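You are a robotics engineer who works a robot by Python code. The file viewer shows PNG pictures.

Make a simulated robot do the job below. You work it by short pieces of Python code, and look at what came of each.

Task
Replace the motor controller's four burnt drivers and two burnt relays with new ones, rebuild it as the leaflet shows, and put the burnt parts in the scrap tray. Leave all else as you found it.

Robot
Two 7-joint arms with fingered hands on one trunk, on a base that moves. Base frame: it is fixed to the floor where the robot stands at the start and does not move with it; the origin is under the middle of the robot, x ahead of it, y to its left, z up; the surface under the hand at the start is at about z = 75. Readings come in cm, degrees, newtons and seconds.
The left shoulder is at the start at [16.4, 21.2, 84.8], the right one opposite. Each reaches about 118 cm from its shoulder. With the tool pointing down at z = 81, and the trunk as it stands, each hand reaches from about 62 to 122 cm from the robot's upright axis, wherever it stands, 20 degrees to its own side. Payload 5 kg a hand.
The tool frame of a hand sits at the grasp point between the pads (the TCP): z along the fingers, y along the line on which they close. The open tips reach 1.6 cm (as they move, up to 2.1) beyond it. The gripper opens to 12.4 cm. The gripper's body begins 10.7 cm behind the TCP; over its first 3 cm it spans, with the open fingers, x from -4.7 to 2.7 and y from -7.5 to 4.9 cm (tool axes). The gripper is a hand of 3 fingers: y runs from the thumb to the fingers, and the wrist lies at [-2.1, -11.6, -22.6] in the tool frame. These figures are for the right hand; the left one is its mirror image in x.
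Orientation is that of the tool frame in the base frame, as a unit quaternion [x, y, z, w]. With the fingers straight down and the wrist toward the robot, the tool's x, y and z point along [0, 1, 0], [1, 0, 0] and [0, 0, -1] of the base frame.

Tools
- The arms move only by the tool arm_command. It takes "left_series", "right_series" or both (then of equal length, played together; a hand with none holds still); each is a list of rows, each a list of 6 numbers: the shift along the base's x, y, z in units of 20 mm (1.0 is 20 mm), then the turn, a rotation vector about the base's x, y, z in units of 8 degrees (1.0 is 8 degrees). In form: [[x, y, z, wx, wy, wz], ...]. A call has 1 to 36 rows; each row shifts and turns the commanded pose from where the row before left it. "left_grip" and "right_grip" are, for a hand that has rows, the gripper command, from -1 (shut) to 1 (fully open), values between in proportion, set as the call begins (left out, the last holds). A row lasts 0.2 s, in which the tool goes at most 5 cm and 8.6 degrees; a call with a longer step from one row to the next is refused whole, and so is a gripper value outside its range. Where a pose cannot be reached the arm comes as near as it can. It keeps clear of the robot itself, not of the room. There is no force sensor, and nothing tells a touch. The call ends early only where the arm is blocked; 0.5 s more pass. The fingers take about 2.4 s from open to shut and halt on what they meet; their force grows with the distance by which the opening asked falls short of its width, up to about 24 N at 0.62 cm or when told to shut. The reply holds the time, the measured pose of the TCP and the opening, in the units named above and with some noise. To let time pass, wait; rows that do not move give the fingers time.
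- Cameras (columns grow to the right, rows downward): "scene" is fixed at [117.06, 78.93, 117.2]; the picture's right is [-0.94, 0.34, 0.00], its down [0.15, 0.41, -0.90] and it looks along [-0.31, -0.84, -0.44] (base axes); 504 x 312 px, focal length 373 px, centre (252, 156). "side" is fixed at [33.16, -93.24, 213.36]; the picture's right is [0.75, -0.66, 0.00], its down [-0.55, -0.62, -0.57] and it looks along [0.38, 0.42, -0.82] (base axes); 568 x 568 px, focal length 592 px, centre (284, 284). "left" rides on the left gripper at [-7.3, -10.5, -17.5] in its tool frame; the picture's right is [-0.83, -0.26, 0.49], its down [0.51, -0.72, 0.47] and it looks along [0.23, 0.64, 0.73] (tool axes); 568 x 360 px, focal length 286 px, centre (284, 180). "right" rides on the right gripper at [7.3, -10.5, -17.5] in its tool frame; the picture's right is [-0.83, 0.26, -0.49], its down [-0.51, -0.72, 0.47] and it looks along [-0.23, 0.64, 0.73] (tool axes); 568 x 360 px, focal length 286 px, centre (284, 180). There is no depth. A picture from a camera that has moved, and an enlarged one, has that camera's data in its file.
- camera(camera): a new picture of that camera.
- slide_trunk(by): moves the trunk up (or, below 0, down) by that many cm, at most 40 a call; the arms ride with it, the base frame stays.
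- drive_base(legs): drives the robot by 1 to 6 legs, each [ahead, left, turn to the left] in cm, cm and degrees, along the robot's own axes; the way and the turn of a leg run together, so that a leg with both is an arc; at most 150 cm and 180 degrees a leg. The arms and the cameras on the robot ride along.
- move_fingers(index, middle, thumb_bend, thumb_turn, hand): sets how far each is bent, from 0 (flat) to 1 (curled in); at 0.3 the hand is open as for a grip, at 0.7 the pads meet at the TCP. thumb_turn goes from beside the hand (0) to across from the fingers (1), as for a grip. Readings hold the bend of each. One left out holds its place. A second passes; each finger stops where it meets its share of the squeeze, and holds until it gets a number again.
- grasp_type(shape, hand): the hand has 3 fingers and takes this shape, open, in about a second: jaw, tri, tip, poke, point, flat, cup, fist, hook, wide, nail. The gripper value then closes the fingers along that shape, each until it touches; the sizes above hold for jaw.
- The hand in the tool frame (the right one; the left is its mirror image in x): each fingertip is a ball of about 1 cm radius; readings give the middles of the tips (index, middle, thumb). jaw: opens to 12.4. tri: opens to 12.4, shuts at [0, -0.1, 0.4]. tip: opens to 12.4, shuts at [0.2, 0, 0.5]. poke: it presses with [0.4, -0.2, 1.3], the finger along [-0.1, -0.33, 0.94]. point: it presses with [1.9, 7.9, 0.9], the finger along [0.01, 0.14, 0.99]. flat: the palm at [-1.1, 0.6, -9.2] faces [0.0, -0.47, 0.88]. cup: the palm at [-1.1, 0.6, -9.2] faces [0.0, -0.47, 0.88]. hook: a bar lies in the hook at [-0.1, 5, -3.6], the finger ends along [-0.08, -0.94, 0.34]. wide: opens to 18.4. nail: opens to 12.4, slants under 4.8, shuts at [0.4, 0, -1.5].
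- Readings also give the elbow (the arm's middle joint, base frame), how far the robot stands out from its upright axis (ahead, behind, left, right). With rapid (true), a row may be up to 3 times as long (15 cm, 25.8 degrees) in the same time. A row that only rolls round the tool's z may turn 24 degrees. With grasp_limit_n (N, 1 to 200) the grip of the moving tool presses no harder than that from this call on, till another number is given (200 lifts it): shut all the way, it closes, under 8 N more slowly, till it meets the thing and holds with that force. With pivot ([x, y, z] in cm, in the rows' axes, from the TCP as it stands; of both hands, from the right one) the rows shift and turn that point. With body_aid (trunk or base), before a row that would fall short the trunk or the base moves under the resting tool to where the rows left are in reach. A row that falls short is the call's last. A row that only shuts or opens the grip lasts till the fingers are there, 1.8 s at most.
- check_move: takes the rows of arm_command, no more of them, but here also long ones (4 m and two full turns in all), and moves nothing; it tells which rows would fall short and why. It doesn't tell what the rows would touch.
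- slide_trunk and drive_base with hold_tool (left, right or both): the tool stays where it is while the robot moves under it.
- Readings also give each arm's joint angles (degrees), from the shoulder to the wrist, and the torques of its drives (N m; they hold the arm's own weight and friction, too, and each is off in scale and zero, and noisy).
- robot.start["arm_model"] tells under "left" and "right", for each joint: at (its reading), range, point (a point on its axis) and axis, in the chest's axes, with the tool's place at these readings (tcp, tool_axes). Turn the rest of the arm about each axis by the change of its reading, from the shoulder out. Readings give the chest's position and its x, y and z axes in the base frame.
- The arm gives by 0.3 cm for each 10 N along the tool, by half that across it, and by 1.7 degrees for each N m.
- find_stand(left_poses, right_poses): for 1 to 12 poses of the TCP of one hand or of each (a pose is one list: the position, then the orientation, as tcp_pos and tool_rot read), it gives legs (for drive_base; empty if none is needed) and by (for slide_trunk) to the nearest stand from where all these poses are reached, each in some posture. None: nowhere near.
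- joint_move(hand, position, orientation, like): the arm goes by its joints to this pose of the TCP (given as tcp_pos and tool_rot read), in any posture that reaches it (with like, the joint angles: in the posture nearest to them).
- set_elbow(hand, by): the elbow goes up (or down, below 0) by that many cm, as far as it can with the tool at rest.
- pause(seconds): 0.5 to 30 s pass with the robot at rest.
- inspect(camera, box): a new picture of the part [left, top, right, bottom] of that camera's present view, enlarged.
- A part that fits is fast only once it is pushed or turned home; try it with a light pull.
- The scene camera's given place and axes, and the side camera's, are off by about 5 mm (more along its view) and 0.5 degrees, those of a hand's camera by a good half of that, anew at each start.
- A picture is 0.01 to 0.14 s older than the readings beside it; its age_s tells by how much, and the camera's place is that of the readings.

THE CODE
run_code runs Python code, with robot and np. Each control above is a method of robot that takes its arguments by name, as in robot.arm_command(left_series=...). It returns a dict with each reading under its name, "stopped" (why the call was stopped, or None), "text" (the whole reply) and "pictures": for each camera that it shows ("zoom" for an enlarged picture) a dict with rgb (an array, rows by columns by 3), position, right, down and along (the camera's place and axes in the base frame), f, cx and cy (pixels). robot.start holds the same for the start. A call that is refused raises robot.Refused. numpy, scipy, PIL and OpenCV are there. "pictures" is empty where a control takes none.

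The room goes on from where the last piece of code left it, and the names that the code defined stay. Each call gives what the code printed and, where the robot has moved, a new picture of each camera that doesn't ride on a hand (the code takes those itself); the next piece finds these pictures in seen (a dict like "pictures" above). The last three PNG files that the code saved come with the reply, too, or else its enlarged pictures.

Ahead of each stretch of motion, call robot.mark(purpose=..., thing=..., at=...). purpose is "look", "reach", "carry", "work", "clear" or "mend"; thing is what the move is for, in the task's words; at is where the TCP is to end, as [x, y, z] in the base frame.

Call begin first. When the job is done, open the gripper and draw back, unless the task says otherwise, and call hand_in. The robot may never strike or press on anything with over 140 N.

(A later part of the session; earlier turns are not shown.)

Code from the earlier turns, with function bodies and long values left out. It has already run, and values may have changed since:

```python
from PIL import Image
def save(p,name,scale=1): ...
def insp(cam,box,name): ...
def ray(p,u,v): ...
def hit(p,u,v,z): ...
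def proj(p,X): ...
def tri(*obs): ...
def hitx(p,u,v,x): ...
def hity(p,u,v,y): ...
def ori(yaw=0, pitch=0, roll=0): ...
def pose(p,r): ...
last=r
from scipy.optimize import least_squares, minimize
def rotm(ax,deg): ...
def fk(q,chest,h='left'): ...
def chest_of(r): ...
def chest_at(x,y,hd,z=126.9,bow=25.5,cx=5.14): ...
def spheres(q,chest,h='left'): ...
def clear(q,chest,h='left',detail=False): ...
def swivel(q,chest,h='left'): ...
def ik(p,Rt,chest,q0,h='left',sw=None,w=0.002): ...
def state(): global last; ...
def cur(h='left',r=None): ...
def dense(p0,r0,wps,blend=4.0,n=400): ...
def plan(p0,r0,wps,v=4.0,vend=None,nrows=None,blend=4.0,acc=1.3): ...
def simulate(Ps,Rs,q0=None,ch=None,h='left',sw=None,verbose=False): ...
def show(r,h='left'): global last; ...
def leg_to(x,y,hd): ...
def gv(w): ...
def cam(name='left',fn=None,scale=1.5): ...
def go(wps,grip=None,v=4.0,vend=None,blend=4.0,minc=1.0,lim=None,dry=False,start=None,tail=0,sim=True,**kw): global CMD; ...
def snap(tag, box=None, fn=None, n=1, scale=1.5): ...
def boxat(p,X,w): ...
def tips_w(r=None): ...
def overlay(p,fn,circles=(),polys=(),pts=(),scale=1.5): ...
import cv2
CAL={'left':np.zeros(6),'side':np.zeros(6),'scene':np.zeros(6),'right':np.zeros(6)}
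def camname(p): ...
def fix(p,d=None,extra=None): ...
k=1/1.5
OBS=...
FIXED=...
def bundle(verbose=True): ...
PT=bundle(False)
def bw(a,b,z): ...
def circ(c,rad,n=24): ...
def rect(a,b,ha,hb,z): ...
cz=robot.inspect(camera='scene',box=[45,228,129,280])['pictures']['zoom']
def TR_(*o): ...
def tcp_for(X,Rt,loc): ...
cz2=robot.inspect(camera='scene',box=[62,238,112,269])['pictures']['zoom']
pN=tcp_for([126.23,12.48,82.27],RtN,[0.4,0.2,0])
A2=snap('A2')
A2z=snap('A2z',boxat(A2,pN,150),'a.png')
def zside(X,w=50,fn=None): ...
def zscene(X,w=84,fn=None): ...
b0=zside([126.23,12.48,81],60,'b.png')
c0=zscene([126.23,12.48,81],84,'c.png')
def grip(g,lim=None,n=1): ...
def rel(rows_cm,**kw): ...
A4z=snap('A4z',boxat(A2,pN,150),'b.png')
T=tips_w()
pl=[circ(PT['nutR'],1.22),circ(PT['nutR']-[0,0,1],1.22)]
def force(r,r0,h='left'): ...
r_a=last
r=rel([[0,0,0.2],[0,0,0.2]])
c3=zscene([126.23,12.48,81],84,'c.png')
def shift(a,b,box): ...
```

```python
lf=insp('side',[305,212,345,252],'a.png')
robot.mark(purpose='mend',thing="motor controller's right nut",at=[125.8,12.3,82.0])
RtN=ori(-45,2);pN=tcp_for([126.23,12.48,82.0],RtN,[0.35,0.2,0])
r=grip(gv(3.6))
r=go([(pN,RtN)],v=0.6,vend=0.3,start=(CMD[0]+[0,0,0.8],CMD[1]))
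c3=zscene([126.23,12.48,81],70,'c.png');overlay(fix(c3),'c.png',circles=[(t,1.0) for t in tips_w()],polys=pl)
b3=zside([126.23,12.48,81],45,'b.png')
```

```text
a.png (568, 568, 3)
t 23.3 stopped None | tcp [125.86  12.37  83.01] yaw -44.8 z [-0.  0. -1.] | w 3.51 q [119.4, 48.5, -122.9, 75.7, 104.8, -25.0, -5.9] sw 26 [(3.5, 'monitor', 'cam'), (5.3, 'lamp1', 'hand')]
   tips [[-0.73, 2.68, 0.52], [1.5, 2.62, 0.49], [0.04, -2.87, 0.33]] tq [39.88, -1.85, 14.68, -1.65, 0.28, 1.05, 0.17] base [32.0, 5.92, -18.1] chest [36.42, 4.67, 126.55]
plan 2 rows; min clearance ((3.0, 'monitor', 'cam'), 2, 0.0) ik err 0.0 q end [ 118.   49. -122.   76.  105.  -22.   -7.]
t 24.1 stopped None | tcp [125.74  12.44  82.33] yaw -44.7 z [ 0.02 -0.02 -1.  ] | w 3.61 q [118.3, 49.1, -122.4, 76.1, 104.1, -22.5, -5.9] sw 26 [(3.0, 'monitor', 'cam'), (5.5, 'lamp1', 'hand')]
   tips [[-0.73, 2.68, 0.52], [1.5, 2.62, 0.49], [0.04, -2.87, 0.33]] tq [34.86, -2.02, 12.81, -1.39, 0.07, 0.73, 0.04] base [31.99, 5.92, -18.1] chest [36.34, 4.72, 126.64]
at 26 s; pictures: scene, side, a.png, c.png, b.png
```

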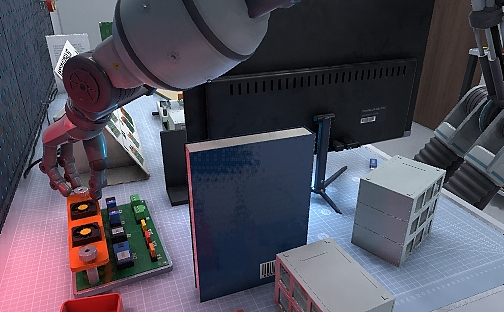

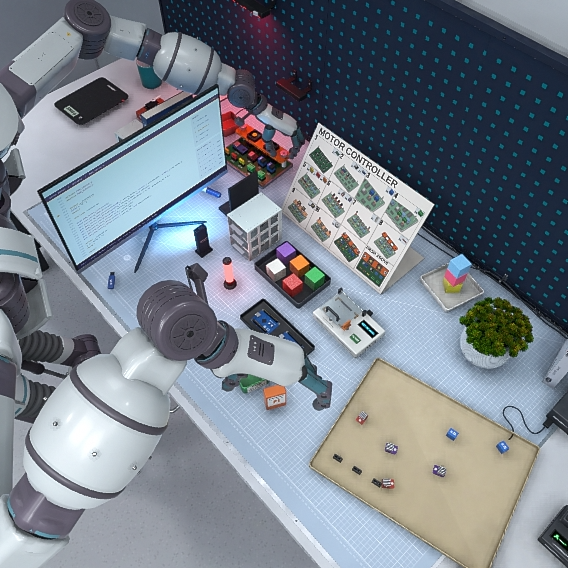

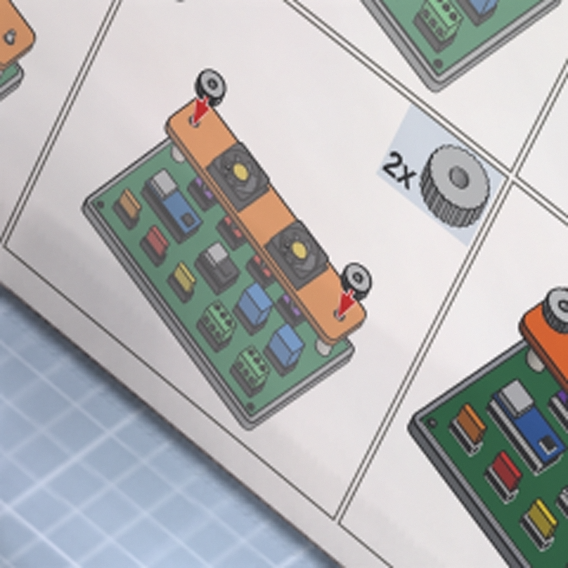

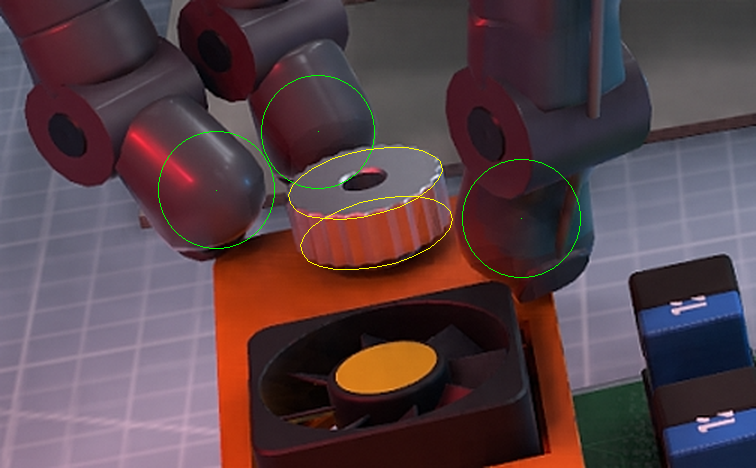

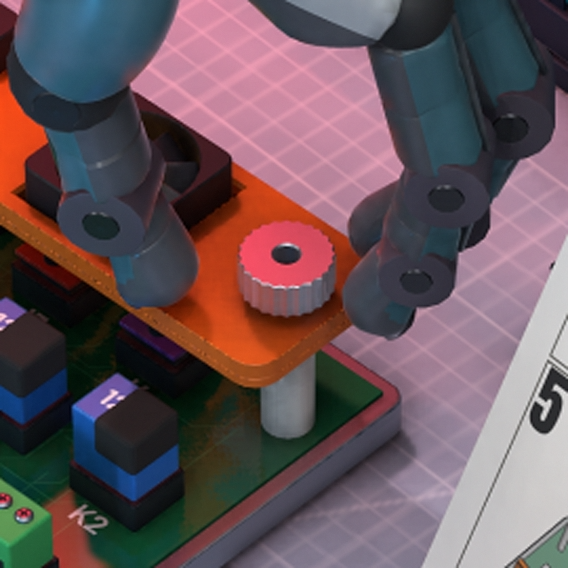

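```python
RtN=ori(-45)
r=go([([125.9,12.3,84.8],RtN)],v=1.5,start=CMD)
r=robot.grasp_type(shape='nail',hand='left');show(r)
r=grip(gv(3.5));print(r['left_bend'])
T=tips_w()
c3=zscene([126.23,12.48,84],84);overlay(fix(c3),'c.png',circles=[(t,1.0) for t in T],polys=pl)
b3=zside([126.23,12.48,84],50);overlay(fix(b3),'b.png',circles=[(t,1.0) for t in T],polys=pl,scale=1.3)
a3=snap('nail',[190,170,390,297]);overlay(fix(a3),'a.png',circles=[(t,1.0) for t in T],polys=pl)
```

```text
plan 3 rows; min clearance ((3.2, 'monitor', 'cam'), 1, 0.0) ik err 0.0 q end [ 120.   49. -122.   76.  105.  -26.   -6.]
t 31.1 stopped None | tcp [126.08  12.42  84.83] yaw -45.0 z [ 0. -0. -1.] | w 3.57 q [120.4, 49.2, -121.9, 76.6, 103.6, -26.3, -4.9] sw 25 [(3.7, 'monitor', 'cam'), (4.9, 'lamp1', 'hand')]
   tips [[-0.73, 2.68, 0.52], [1.5, 2.62, 0.49], [0.04, -2.87, 0.33]] tq [40.2, -2.53, 15.85, -2.42, 0.33, 1.01, 0.2] base [32.0, 5.91, -18.1] chest [36.52, 4.61, 126.56]
t 32.0 stopped None | tcp [126.07  12.43  84.87] yaw -45.0 z [ 0. -0. -1.] | w 11.92 q [120.4, 49.2, -121.9, 76.6, 103.6, -26.3, -4.9] sw 25 [(3.7, 'monitor', 'cam'), (4.9, 'lamp1', 'hand')]
   tips [[-0.18, 6.8, 0.44], [1.28, -0.26, -5.34], [-0.03, -7.14, 0.11]] tq [39.23, -3.21, 15.83, -2.94, 0.34, 1.08, 0.06] base [32.0, 5.92, -18.1] chest [36.48, 4.63, 126.57]
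t 34.7 stopped None | tcp [126.07  12.43  84.85] yaw -45.0 z [ 0. -0. -1.] | w 3.55 q [120.3, 49.2, -121.9, 76.6, 103.6, -26.3, -4.9] sw 25 [(3.6, 'monitor', 'cam'), (4.9, 'lamp1', 'hand')]
   tips [[-0.37, 2.75, -1.46], [1.21, -0.49, -5.72], [-0.34, -2.83, -1.69]] tq [40.47, -2.95, 15.7, -3.01, 0.11, 1.09, 0.27] base [32.0, 5.92, -18.1] chest [36.49, 4.63, 126.57]
[0.7, 0.93, 0.5, 1.0]
at 35 s; pictures: scene, side, c.png, b.png, a.png
```

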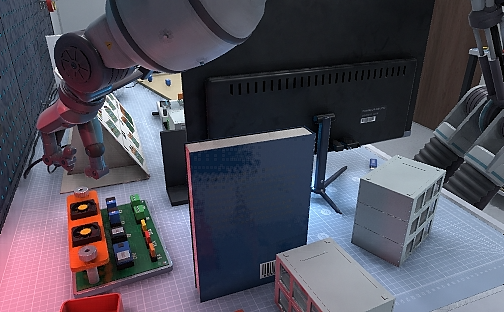

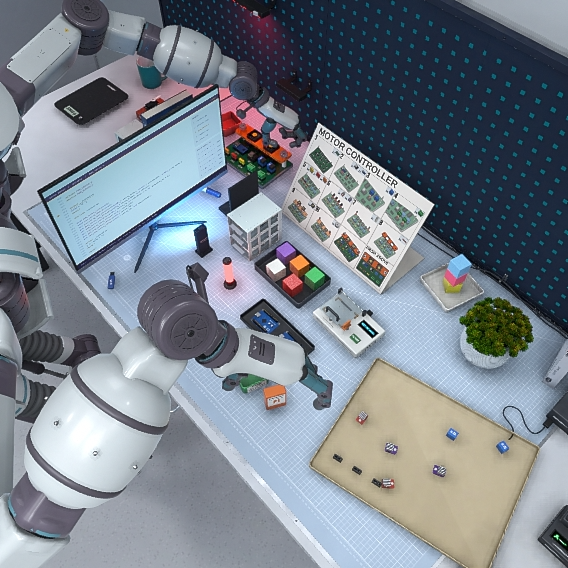

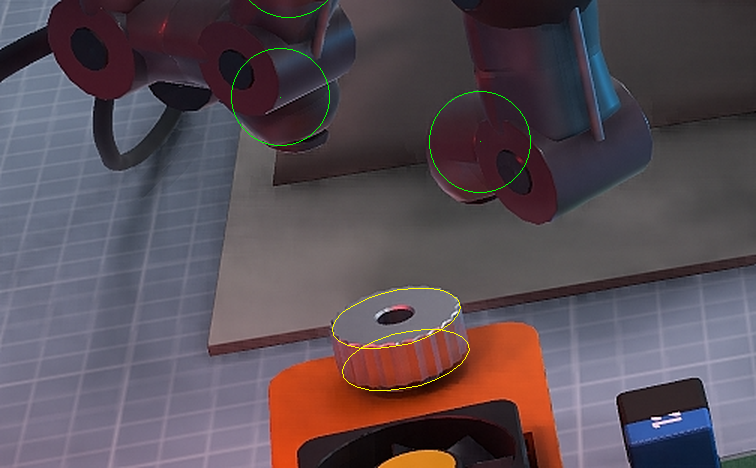

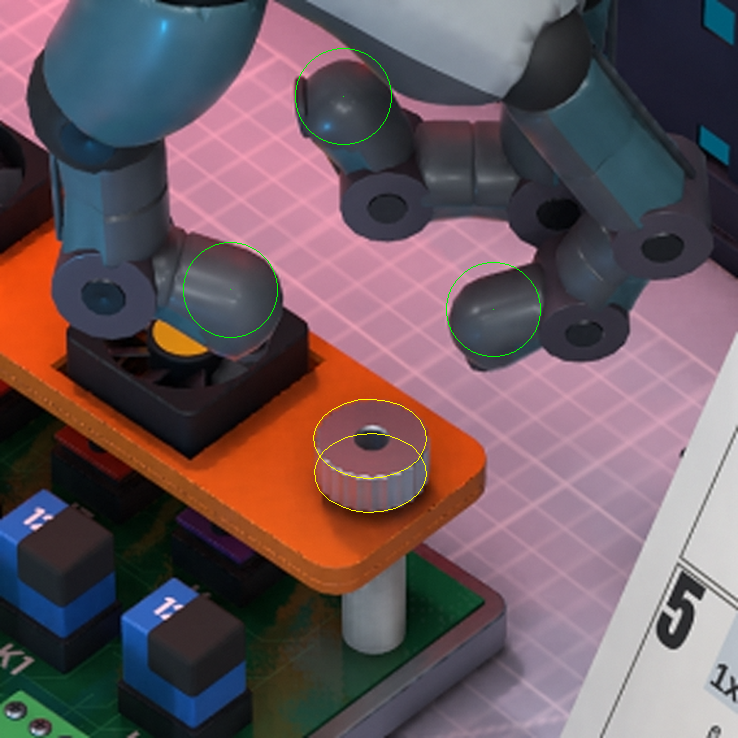

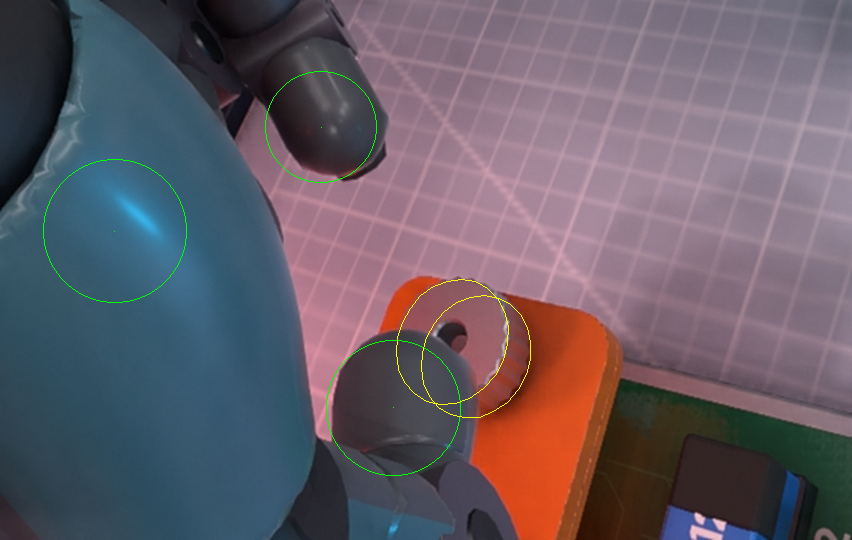

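```python
def to_tool(X,pose=None):
    p,Rt=pose or cur();return Rt.inv().apply(np.array(X)-p)
b4=zside(T[0]*0.5+T[2]*0.5,32,'b.png');c4=zscene(T[0]*0.5+T[2]*0.5-[0,0,.5],50,'c.png')
print('thumb nail',to_tool(TR_((b3,237/1.3,359/1.3),(c3,472*k,203*k))[0]),TR_((b3,237/1.3,359/1.3),(c3,472*k,203*k))[1])
print('index nail',to_tool(TR_((b3,478/1.3,369/1.3),(c3,288*k,151*k),(a3,362*k,174*k))[0]),TR_((b3,478/1.3,369/1.3),(c3,288*k,151*k),(a3,362*k,174*k))[1])
a4=snap('nail2',boxat(A2,A2['tool'][0]+A2['tool'][1].apply([-0.3,2.6,-1.2]),60),'a.png')
```

```text
thumb nail [-0.42 -2.51 -0.09] [0.27, 0.27]
index nail [-0.34  2.54 -0.07] [0.26, 0.3, 0.12]
at 35 s; pictures: b.png, c.png, a.png
```

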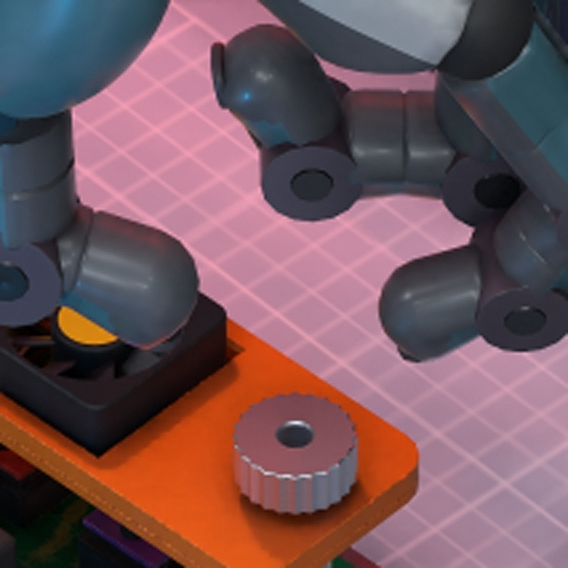

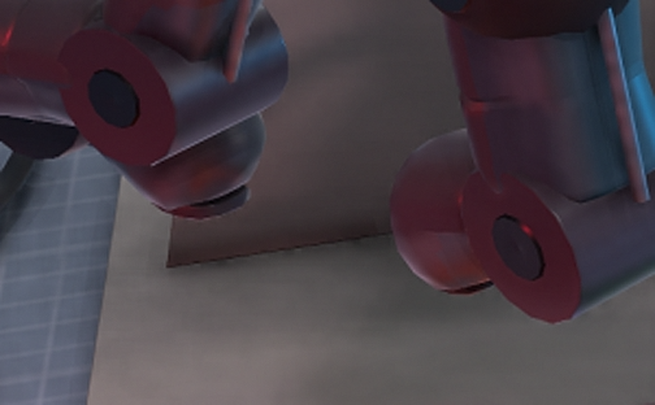

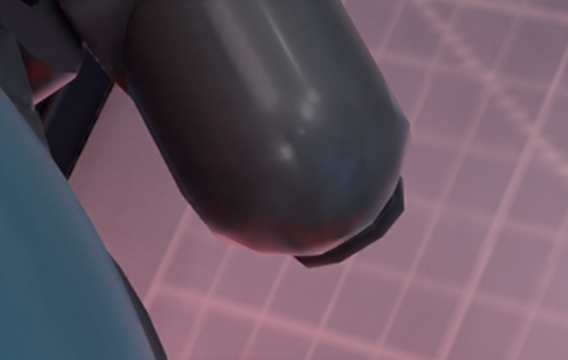

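```python
c5=zscene([126.23,12.48,81],84)
def side_by_side(ims,fn,box=None,scale=2):
    out=[]
    for p in ims:
        a=np.asarray(p['rgb'])
        if box is not None:a=a[box[1]:box[3],box[0]:box[2]]
        out.append(cv2.resize(a,None,fx=scale,fy=scale,interpolation=cv2.INTER_CUBIC))
    Image.fromarray(np.hstack(out)).save(fn)
side_by_side([c0,c5],'a.png',(190,90,310,190),4)
print(shift(c0,c5,(205,130,290,178)))
lf=insp('side',[290,150,330,190],'b.png')
lf=insp('side',[335,195,385,245],'c.png')
```

```text
[-0.94  0.03]
b.png (568, 568, 3)
c.png (568, 568, 3)
at 35 s; pictures: a.png, b.png, c.png
```

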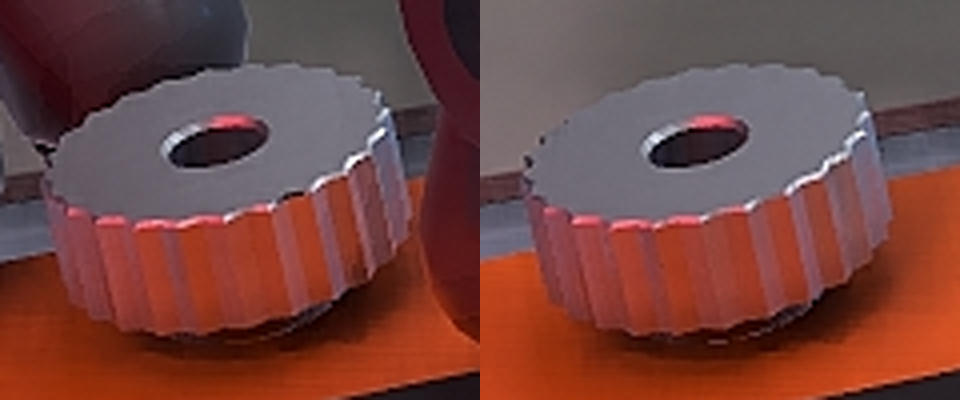

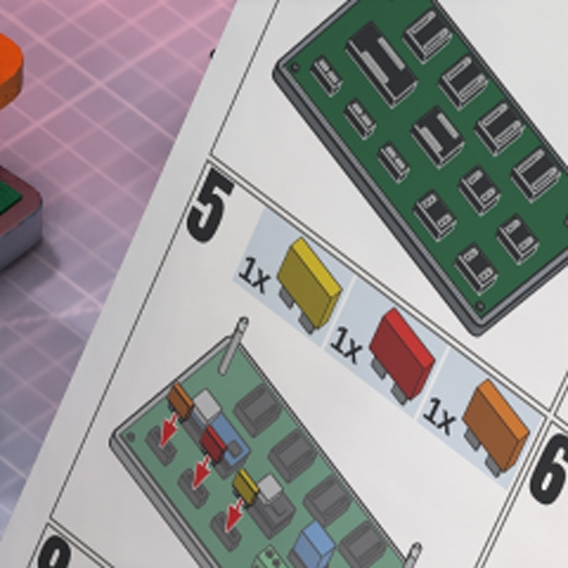

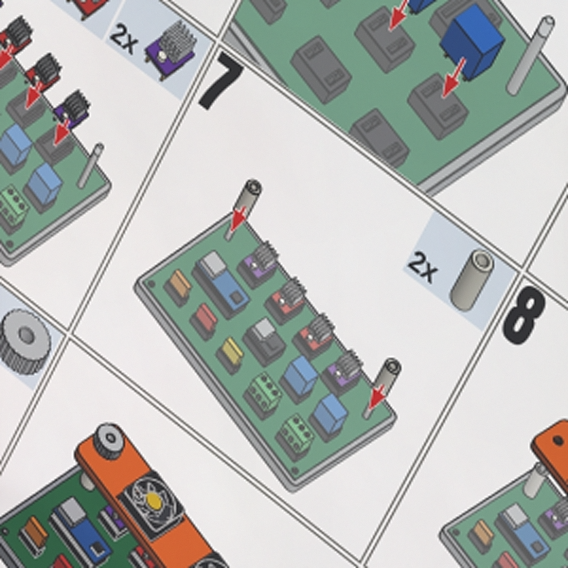

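```python
r=robot.grasp_type(shape='jaw',hand='left');show(r)
RtL=ori(-85,5);NL=PT['nutL'].copy();print(NL)
pL_=tcp_for([NL[0],NL[1],81.85],RtL,[0.35,0.2,0.45]);print(pL_)
robot.mark(purpose='reach',thing="motor controller's left nut",at=pL_.tolist())
r=go([([125.6,17,88],ori(-62)),([124.4,29.5,88],ori(-84,5)),(pL_+[0,0,2.6],RtL)],grip=gv(3.1),v=3.0,blend=4)
A6=snap('A6',fn='b.png');A6z=snap('A6z',boxat(A6,NL,130));overlay(fix(A6z),'a.png',polys=[circ(NL,1.22),circ(NL-[0,0,1],1.22)])
c6=zscene(NL+[0,0,1.5],84);overlay(fix(c6),'c.png',circles=[(t,1.0) for t in tips_w()],polys=[circ(NL,1.22),circ(NL-[0,0,1],1.22)])
```

```text
t 35.6 stopped None | tcp [126.07  12.41  84.84] yaw -45.0 z [ 0. -0. -1.] | w 11.42 q [120.3, 49.2, -121.9, 76.6, 103.6, -26.3, -5.0] sw 25 [(3.6, 'monitor', 'cam'), (4.9, 'lamp1', 'hand')]
   tips [[-0.81, 7.09, 0.39], [1.49, 6.33, 0.5], [-0.12, -6.88, 0.3]] tq [39.68, -2.75, 16.0, -2.13, 0.25, 1.11, 0.26] base [32.0, 5.92, -18.1] chest [36.49, 4.63, 126.57]
[124.61  31.2   81.93]
[124.24  31.4   82.28]
plan 11 rows; min clearance ((3.5, 'monitor', 'cam'), 1, 0.0) ik err 0.0 q end [103.  58. -96.  54. 139. -64. -88.]
t 38.4 stopped None | tcp [124.12  31.4   84.83] yaw -85.1 z [ 0.01 -0.09 -1.  ] | w 3.14 q [102.1, 57.5, -94.9, 53.8, 138.1, -64.6, -87.6] sw 12 [(3.9, 'book', 'cam'), (7.0, 'lamp2', 'wrist')]
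   tips [[-0.83, 2.51, 0.43], [1.58, 2.49, 0.44], [0.01, -2.67, 0.41]] tq [35.44, 5.36, 13.0, -0.18, 1.16, -0.29, 0.31] base [32.0, 5.92, -18.1] chest [36.43, 4.76, 126.9]
at 38 s; pictures: scene, side, b.png, a.png, c.png
```

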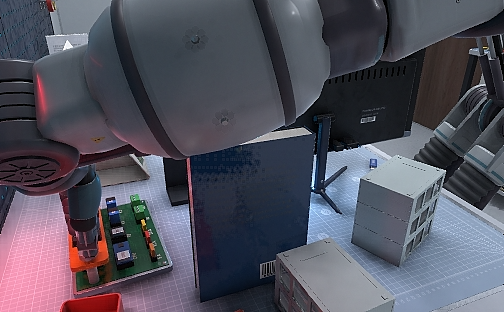

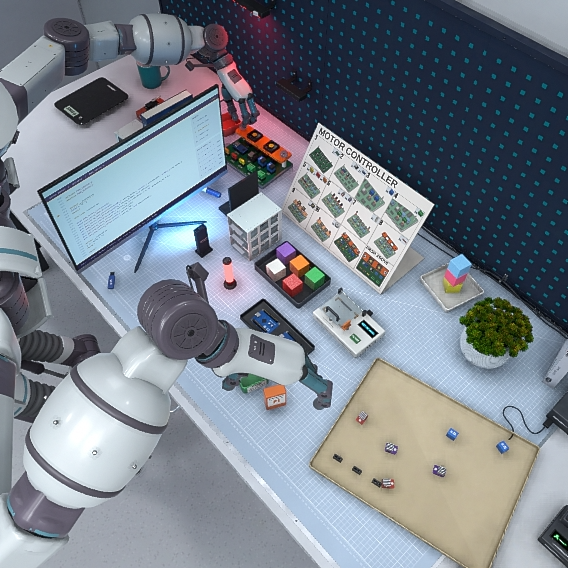

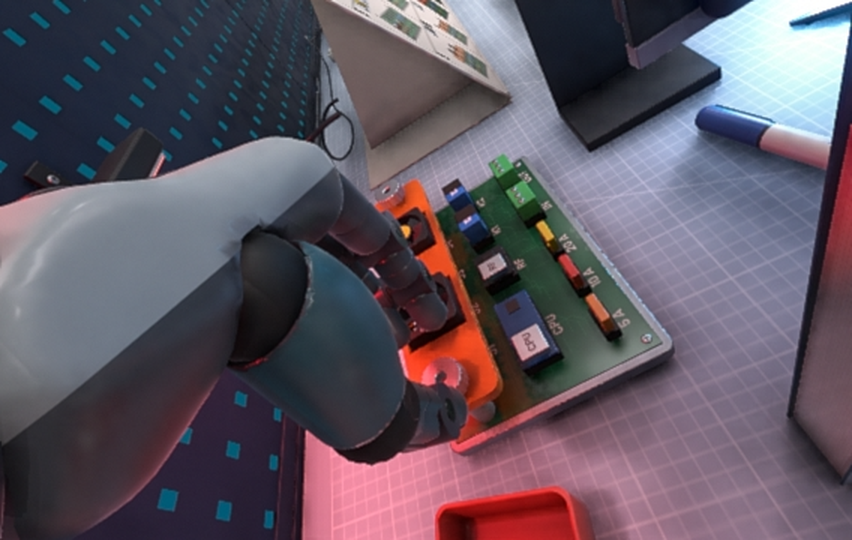

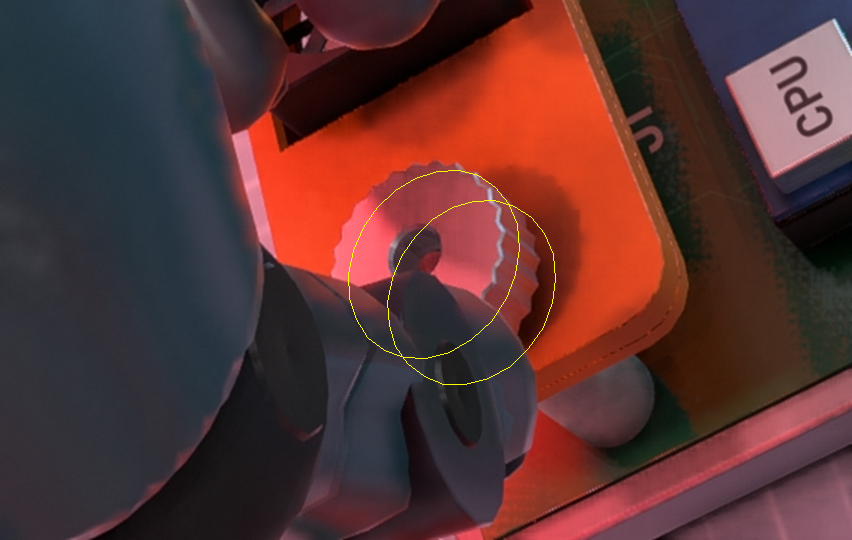

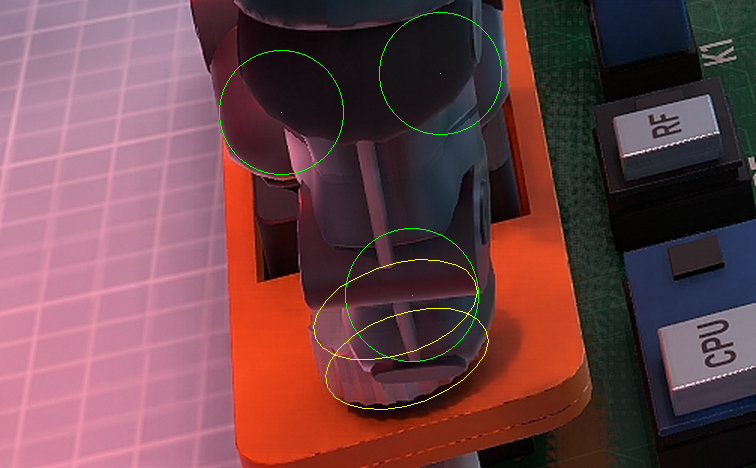

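```python
e1=snap('A6b',[400,195,480,246],'a.png');e2=snap('A6c',[240,90,380,179],'b.png')
sb=zside(NL+[0,0,2],50);overlay(fix(sb),'c.png',circles=[(t,1.0) for t in tips_w()],polys=[circ(NL,1.22),circ(NL-[0,0,1],1.22)],scale=1.2)
print(proj(fix(e1),PT['screwL']),proj(fix(e2),PT['nutR']),proj(fix(e2),PT['screwR']),proj(fix(e2),PT['fanR']))
```

```text
[239.76 224.81] [ 78.48 152.24] [428.77  81.48] [117.97 268.26]
at 38 s; pictures: a.png, b.png, c.png
```

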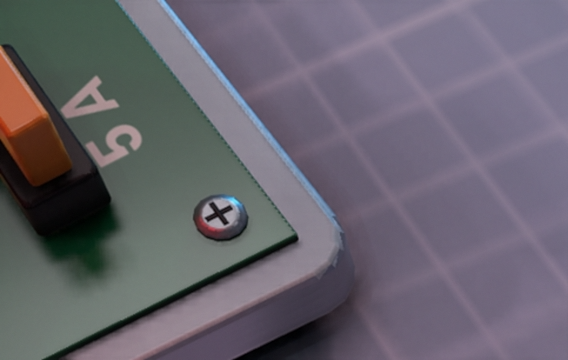

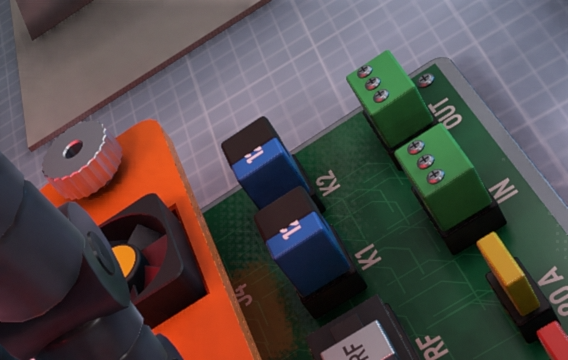

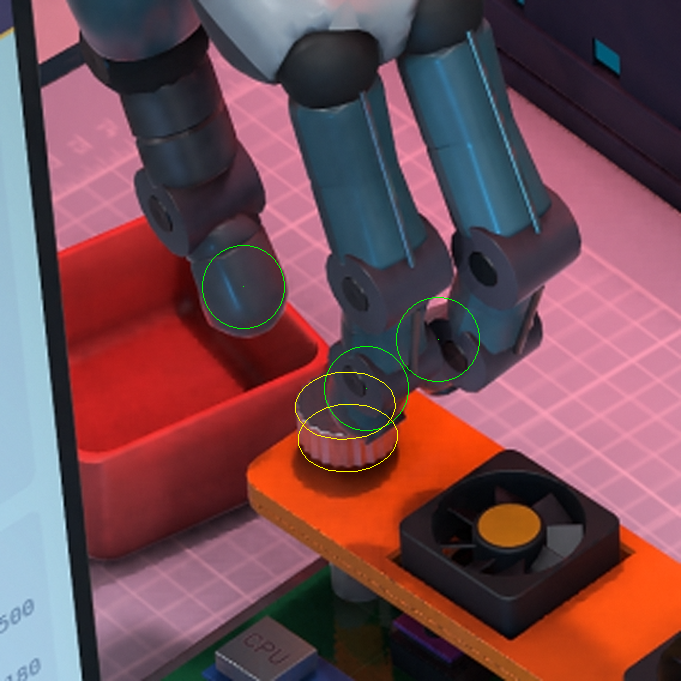

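```python
OBS['nutL']+=[(A6z,415*k,252*k),(cz2,381*k,188*k)]
OBS['nutR']+=[(e2,72,149),(A2z,276,177),(a3,452*k,336*k),(c5,(698-480)/4+190,142/4+90),(b4,294,434)]
OBS['screwL']+=[(e1,217,213)];OBS['screwR']+=[(e2,424,78),(b0,81,552)]
OBS['term']+=[(e2,381,96),(b0,58,436)]
OBS['fanL']+=[(sb,509/1.2,526/1.2),(cz,364*k,31*k)]
OBS['fanR']+=[(c0,333/1.3,298/1.3)]
OBS['leafBL']+=[(A6,511*k,98*k)]
T6=tips_w();FIXED+=[(T6[2],sb,240/1.2,289/1.2,4)]
def bundle(verbose=True,ps=.04,rs=.08):
    names=list(OBS);cams=['left','side','scene'];X0=[tri(*[(fix(p),u,v) for p,u,v in OBS[n]])[0] for n in names]
    poses={}
    for n in names:
        for p,u,v in OBS[n]:
            if camname(p)=='left':poses.setdefault(tuple(np.array(p['position']).round(2)),len(poses))
    def res(x):
        D={c:x[6*i:6*i+6] for i,c in enumerate(cams)};E=x[18:18+6*len(poses)].reshape(-1,6);X=x[18+6*len(poses):].reshape(-1,3);e=[];cache={}
        def F(p):
            if id(p) not in cache:
                key=tuple(np.array(p['position']).round(2));cache[id(p)]=fix(p,D[camname(p)],E[poses[key]] if key in poses else None)
            return cache[id(p)]
        for i,n in enumerate(names):
            for p,u,v in OBS[n]:e+=list((proj(F(p),X[i])-[u,v])/1.0)
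        for Xf,p,u,v,s in FIXED:e+=list((proj(fix(p,D[camname(p)]),Xf)-[u,v])/s)
        e+=list(D['left']/[.25,.25,.25,.25,.25,.25])+list(D['side']/[.4,.4,.8,.4,.4,.4])+list(D['scene']/[.4,.4,.8,.4,.4,.4])+list((E/[ps,ps,ps,rs,rs,rs]).ravel())
        return np.array(e)
    x0=np.concatenate([CAL[c] for c in cams]+[np.zeros(6*len(poses))]+X0)
    s=least_squares(res,x0,loss='soft_l1',f_scale=2,max_nfev=40)
    cov=np.linalg.pinv(s.jac.T@s.jac);sd=np.sqrt(np.diag(cov))
    for i,c in enumerate(cams):CAL[c]=s.x[6*i:6*i+6];print(c,CAL[c],sd[6*i:6*i+6])
    X=s.x[18+6*len(poses):].reshape(-1,3);j=0;out={}
    for i,n in enumerate(names):
        m=len(OBS[n]);out[n]=X[i]
        if verbose:print(n,X[i],sd[18+6*len(poses)+3*i:][:3],np.linalg.norm(s.fun[j:j+2*m].reshape(-1,2),axis=1).round(1))
        j+=2*m
    print('fixed',s.fun[j:j+2*len(FIXED)])
    for kk,i in poses.items():print(np.array(kk),s.x[18+6*i:24+6*i])
    return out
PT=bundle(ps=.07,rs=.1)
```

```text
left [-0.02  0.24  0.01  0.38 -0.07  0.2 ] [0.07 0.08 0.11 0.1  0.09 0.13]
side [ 0.13  0.01 -0.59 -0.   -0.16  0.12] [0.36 0.34 0.53 0.11 0.12 0.15]
scene [-0.01  0.07 -0.34  0.65  0.15  0.01] [0.2  0.21 0.26 0.17 0.14 0.2 ]
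nutR [126.23  12.42  82.09] [0.06 0.06 0.08] [0.5 1.3 1.6 0.3 0.9 0.1 0.8 0.2 0.2 0.7 0.5]
nutL [124.64  31.1   82.04] [0.07 0.07 0.09] [1.4 0.3 1.  1.  0.1 0.6]
fanR [125.77  17.97  81.64] [0.06 0.06 0.08] [1.2 0.8 1.4 1.5 1.3 0.9 0.5]
fanL [125.14  25.55  81.62] [0.06 0.07 0.08] [0.7 0.2 0.8 0.6 0.7 0.5 0.3]
screwR [115.82  11.02  76.46] [0.06 0.07 0.09] [0.1 1.  0.8 0.4 0.3 0.7]
screwL [114.11  30.67  76.32] [0.08 0.09 0.12] [0.8 0.8 0.2]
leafTL [127.98  -0.63 101.42] [0.08 0.09 0.1 ] [0.2 1.8 0.3 0.7 0.2]
leafBL [113.15  -0.83  75.43] [0.09 0.13 0.15] [1.7 0.6 0.7 0.6 1.  0.2]
standT [110.2    6.12  89.1 ] [0.08 0.09 0.11] [1.6 1.1 0.9 1.1 1.  1. ]
term [117.21  13.77  78.87] [0.06 0.07 0.09] [0.4 1.  1.1 0.7]
fixed [-0.19  0.72  0.37  0.17  0.61 -0.54  0.21 -1.08  0.23  0.43  0.99  0.86  0.19 -0.14]
[108.19  27.31 133.72] [ 0.01 -0.    0.01  0.01  0.    0.03]
[117.3   21.73 107.04] [-0.03 -0.01  0.    0.03 -0.05  0.06]
[115.88  42.58 101.46] [ 0.08  0.02 -0.   -0.04  0.06 -0.01]
[113.15  14.53  99.83] [-0.04 -0.01  0.    0.01 -0.03  0.01]
[113.29  14.47 102.26] [-0.02  0.03 -0.01 -0.02 -0.01  0.  ]
[ 52.87  22.32 120.7 ] [-0.01 -0.02 -0.01  0.05 -0.04 -0.02]
[ 53.02  22.26 160.61] [-0.   -0.02  0.01  0.03 -0.02 -0.01]
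[ 89.15  10.62 160.48] [ 0.02 -0.01 -0.01  0.01  0.07 -0.02]
at 38 s; pictures: none, as the robot has not moved
```

```python
NL=PT['nutL'].copy();NR=PT['nutR'].copy()
pL_=tcp_for([NL[0],NL[1],81.72],RtL,[0.37,0.2,0.45]);print(pL_)
r0=last
r=go([(pL_+[0,0,1.2],RtL),(pL_,RtL)],v=1.2,vend=0.3,blend=0.6,start=(cur()[0]+[-0.05,0.02,-0.02],RtL));print(force(r,r0),tips_w())
A7z=snap('A7z',boxat(A6,NL,130));overlay(fix(A7z),'a.png',polys=[circ(NL,1.22),circ(NL-[0,0,1],1.22)],circles=[(t,1.0) for t in tips_w()])
sb=zside(NL,40,'b.png');c7=zscene(NL,70,'c.png')
```

```text
[124.25  31.31  82.15]
plan 3 rows; min clearance ((3.1, 'book', 'cam'), 3, 0.0) ik err 0.0 q end [100.  56. -95.  52. 139. -64. -90.]
t 39.4 stopped None | tcp [124.31  31.24  82.39] yaw -85.0 z [ 0.01 -0.09 -1.  ] | w 3.15 q [99.5, 56.0, -93.6, 51.3, 138.4, -64.2, -89.4] sw 12 [(3.2, 'book', 'cam'), (7.9, 'lamp1', 'hand')]
   tips [[-0.91, 2.48, 0.42], [1.58, 2.49, 0.44], [0.01, -2.67, 0.41]] tq [35.22, 8.38, 13.63, 0.39, 1.31, -0.2, 0.08] base [32.0, 5.92, -18.1] chest [36.4, 4.74, 126.9]
[0.23 0.85 1.28] [[123.62  28.66  82.18]
 [126.11  28.87  82.17]
 [124.09  33.86  81.75]]
at 39 s; pictures: scene, side, a.png, b.png, c.png
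```

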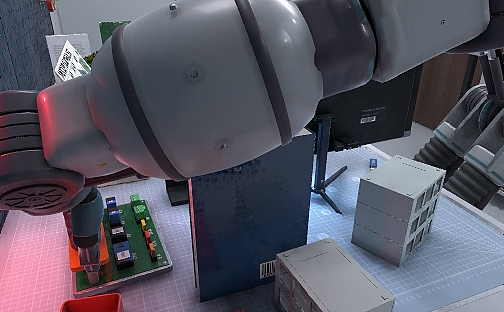

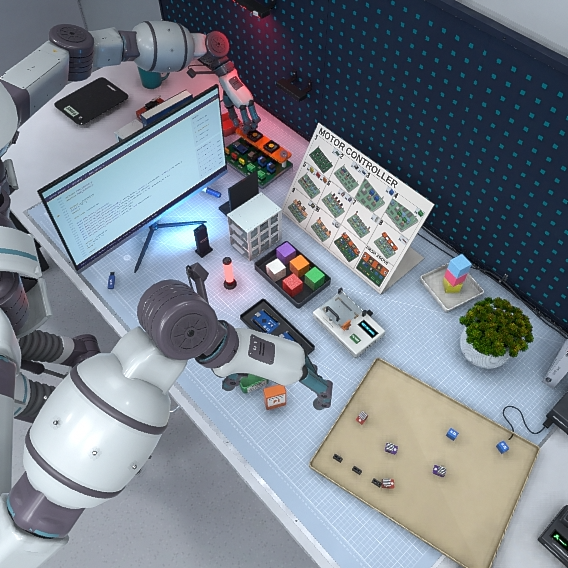

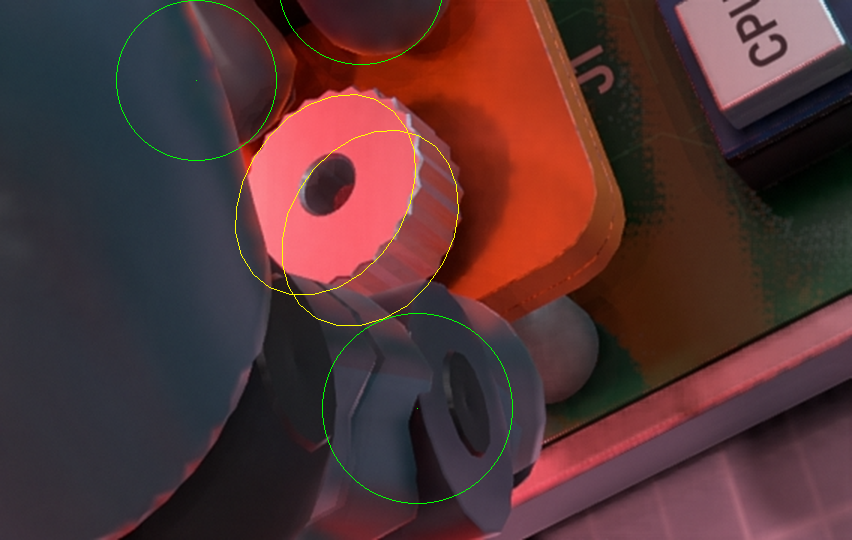

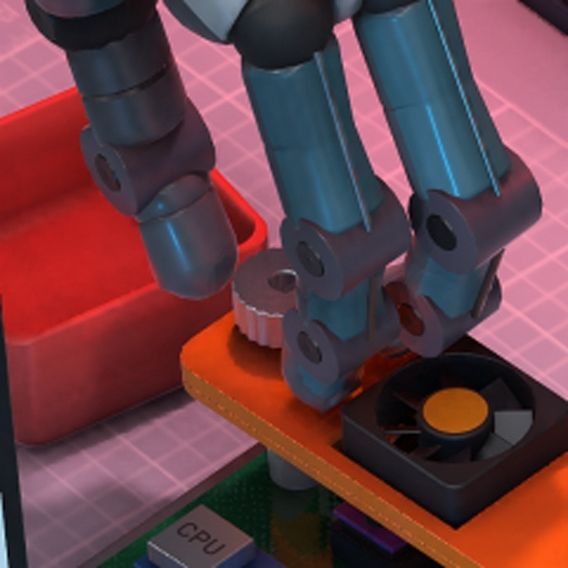

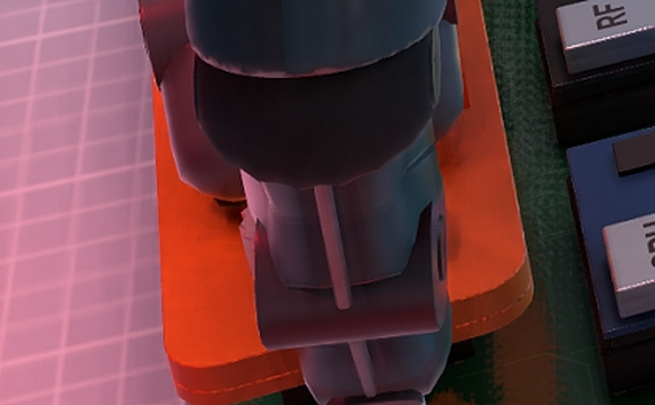

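```python
robot.mark(purpose='work',thing="motor controller's left nut",at=[124.3,31.2,84])
r0=last
r=grip(-1,lim=9,n=4);print(force(r,r0),tips_w()-NL,r['left_bend'])
A8z=snap('A8z',boxat(A6,NL,130),'a.png');sb2=zside(NL,40,'b.png')
```

```text
t 41.0 stopped None | tcp [124.27  31.01  82.3 ] yaw -84.9 z [ 0.01 -0.09 -1.  ] | w 1.48 q [99.5, 55.9, -93.6, 51.3, 138.5, -64.2, -89.4] sw 12 [(3.1, 'book', 'cam'), (7.9, 'lamp1', 'hand')]
   tips [[-0.9, 1.39, 0.47], [1.6, 1.6, 0.45], [0.03, -2.11, 0.29]] tq [33.84, 9.96, 11.61, -2.12, 0.63, 0.12, -0.1] base [32.0, 5.92, -18.1] chest [36.37, 4.71, 126.92]
[ 1.23  2.6  -2.22] [[-1.15 -1.59 -0.09]
 [ 1.36 -1.58 -0.06]
 [-0.53  1.98 -0.21]] [0.67, 0.66, 0.63, 1.0]
at 41 s; pictures: scene, side, a.png, b.png
```

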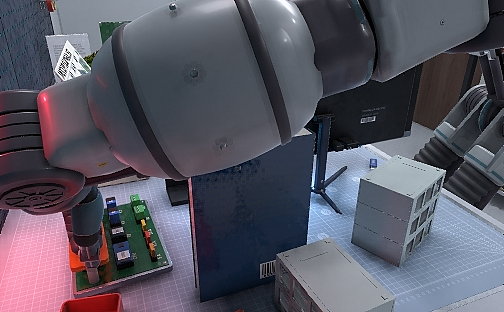

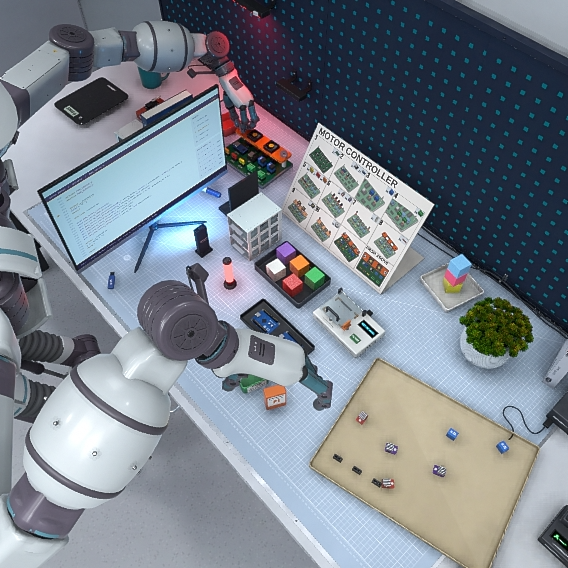

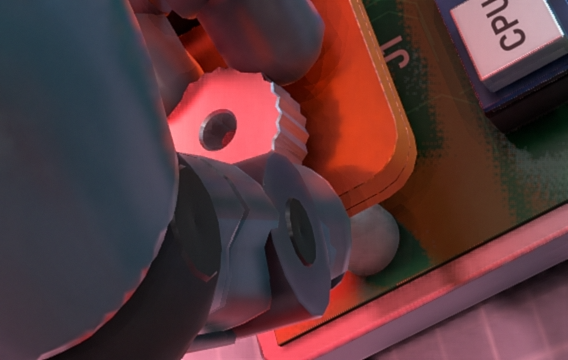

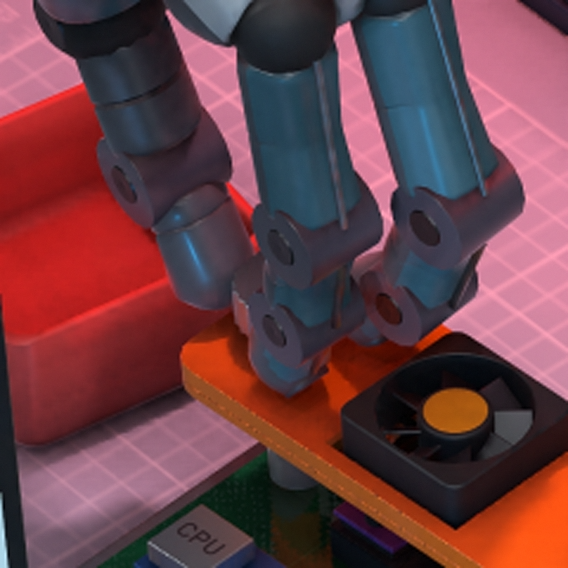

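```python
r0=last;G_nutL=(cur(),np.array(last['left_fingertips']))
r=rel([[0,0,0.8],[0,0,0.8],[0,0,0.4]]);print(force(r,r0))
A9z=snap('A9z',boxat(A6,NL,130),'a.png');sb3=zside(NL,40,'b.png');c9=zscene(NL,70,'c.png')
```

```text
t 42.1 stopped None | tcp [124.28  31.18  84.19] yaw -85.1 z [ 0.01 -0.08 -1.  ] | w 0.94 q [102.6, 57.2, -95.8, 53.4, 138.7, -64.3, -88.0] sw 12 [(3.7, 'book', 'cam'), (7.2, 'lamp2', 'wrist')]
   tips [[-0.74, 0.62, 0.32], [1.49, 0.95, 0.45], [-0.09, -1.15, 0.1]] tq [36.06, 5.65, 13.35, -0.13, 1.39, -0.3, 0.0] base [32.0, 5.92, -18.1] chest [36.55, 4.67, 126.58]
[-1.24 -3.55  1.81]
at 42 s; pictures: scene, side, a.png, b.png, c.png
```

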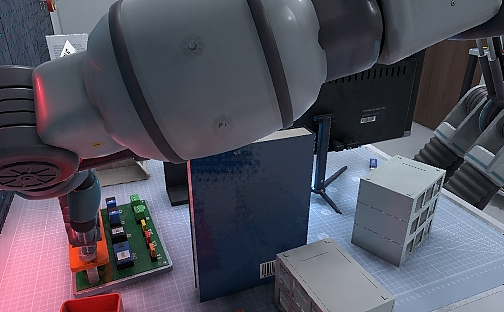

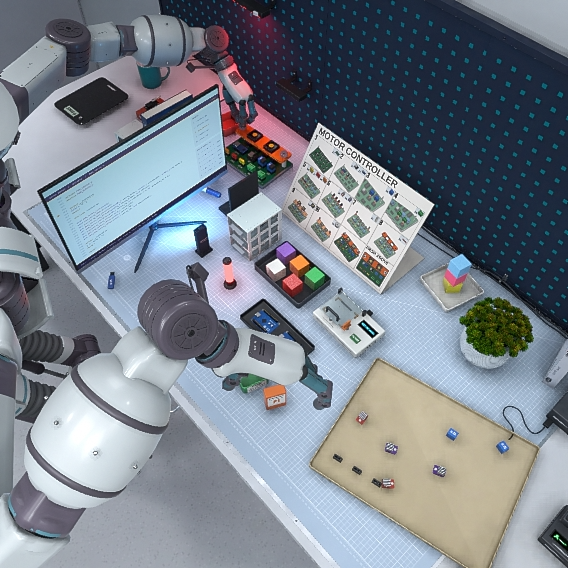

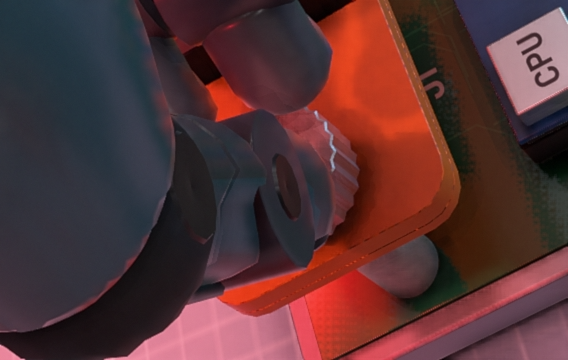

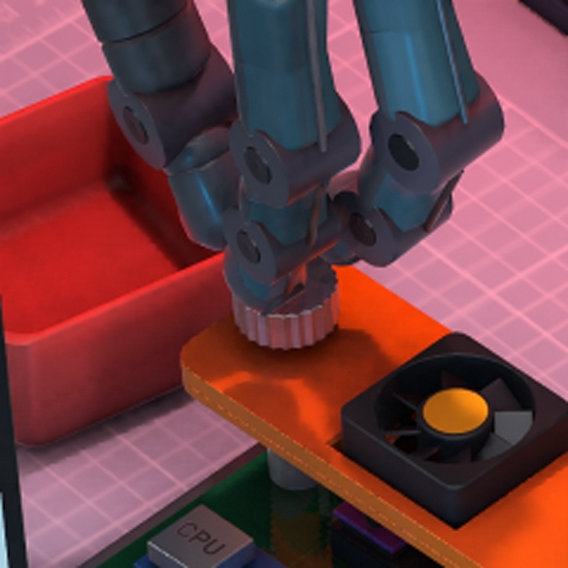

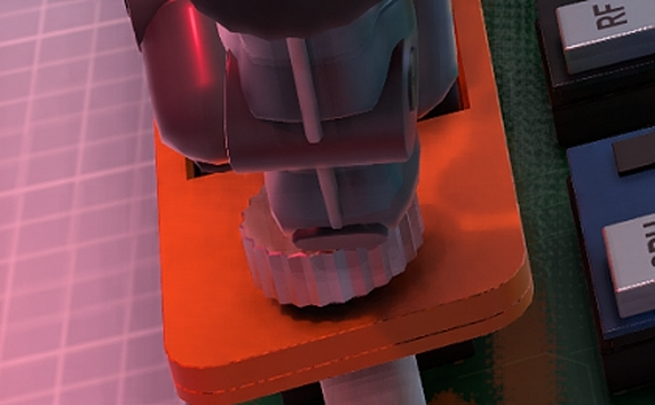

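```python
cz3=robot.inspect(camera='scene',box=[62,238,112,269])['pictures']['zoom']
side_by_side([cz2,cz3],'a.png',(140,50,390,270),2)
print(shift(cz2,cz3,(165,178,355,245)),shift(cz2,cz3,(60,230,200,310)))
# knurl tips along the lower edge of the nut
for p in (cz2,cz3):
    g=cv2.cvtColor(np.asarray(p['rgb']),cv2.COLOR_RGB2GRAY).astype(float)
    row=g[205:212,170:350].mean(0);d=np.abs(np.diff(cv2.GaussianBlur(row[None],(0,0),1)[0]))
    print([170+i for i in range(1,len(d)-1) if d[i]>d[i-1] and d[i]>=d[i+1] and d[i]>1.5])
```

```text
[-0.08  0.  ] [ 2.43 -0.46]
[173, 189, 230, 254, 279, 291, 303, 321, 346]
[176, 181, 189, 196, 230, 254, 279, 292, 303, 321, 346]
at 42 s; pictures: a.png
```

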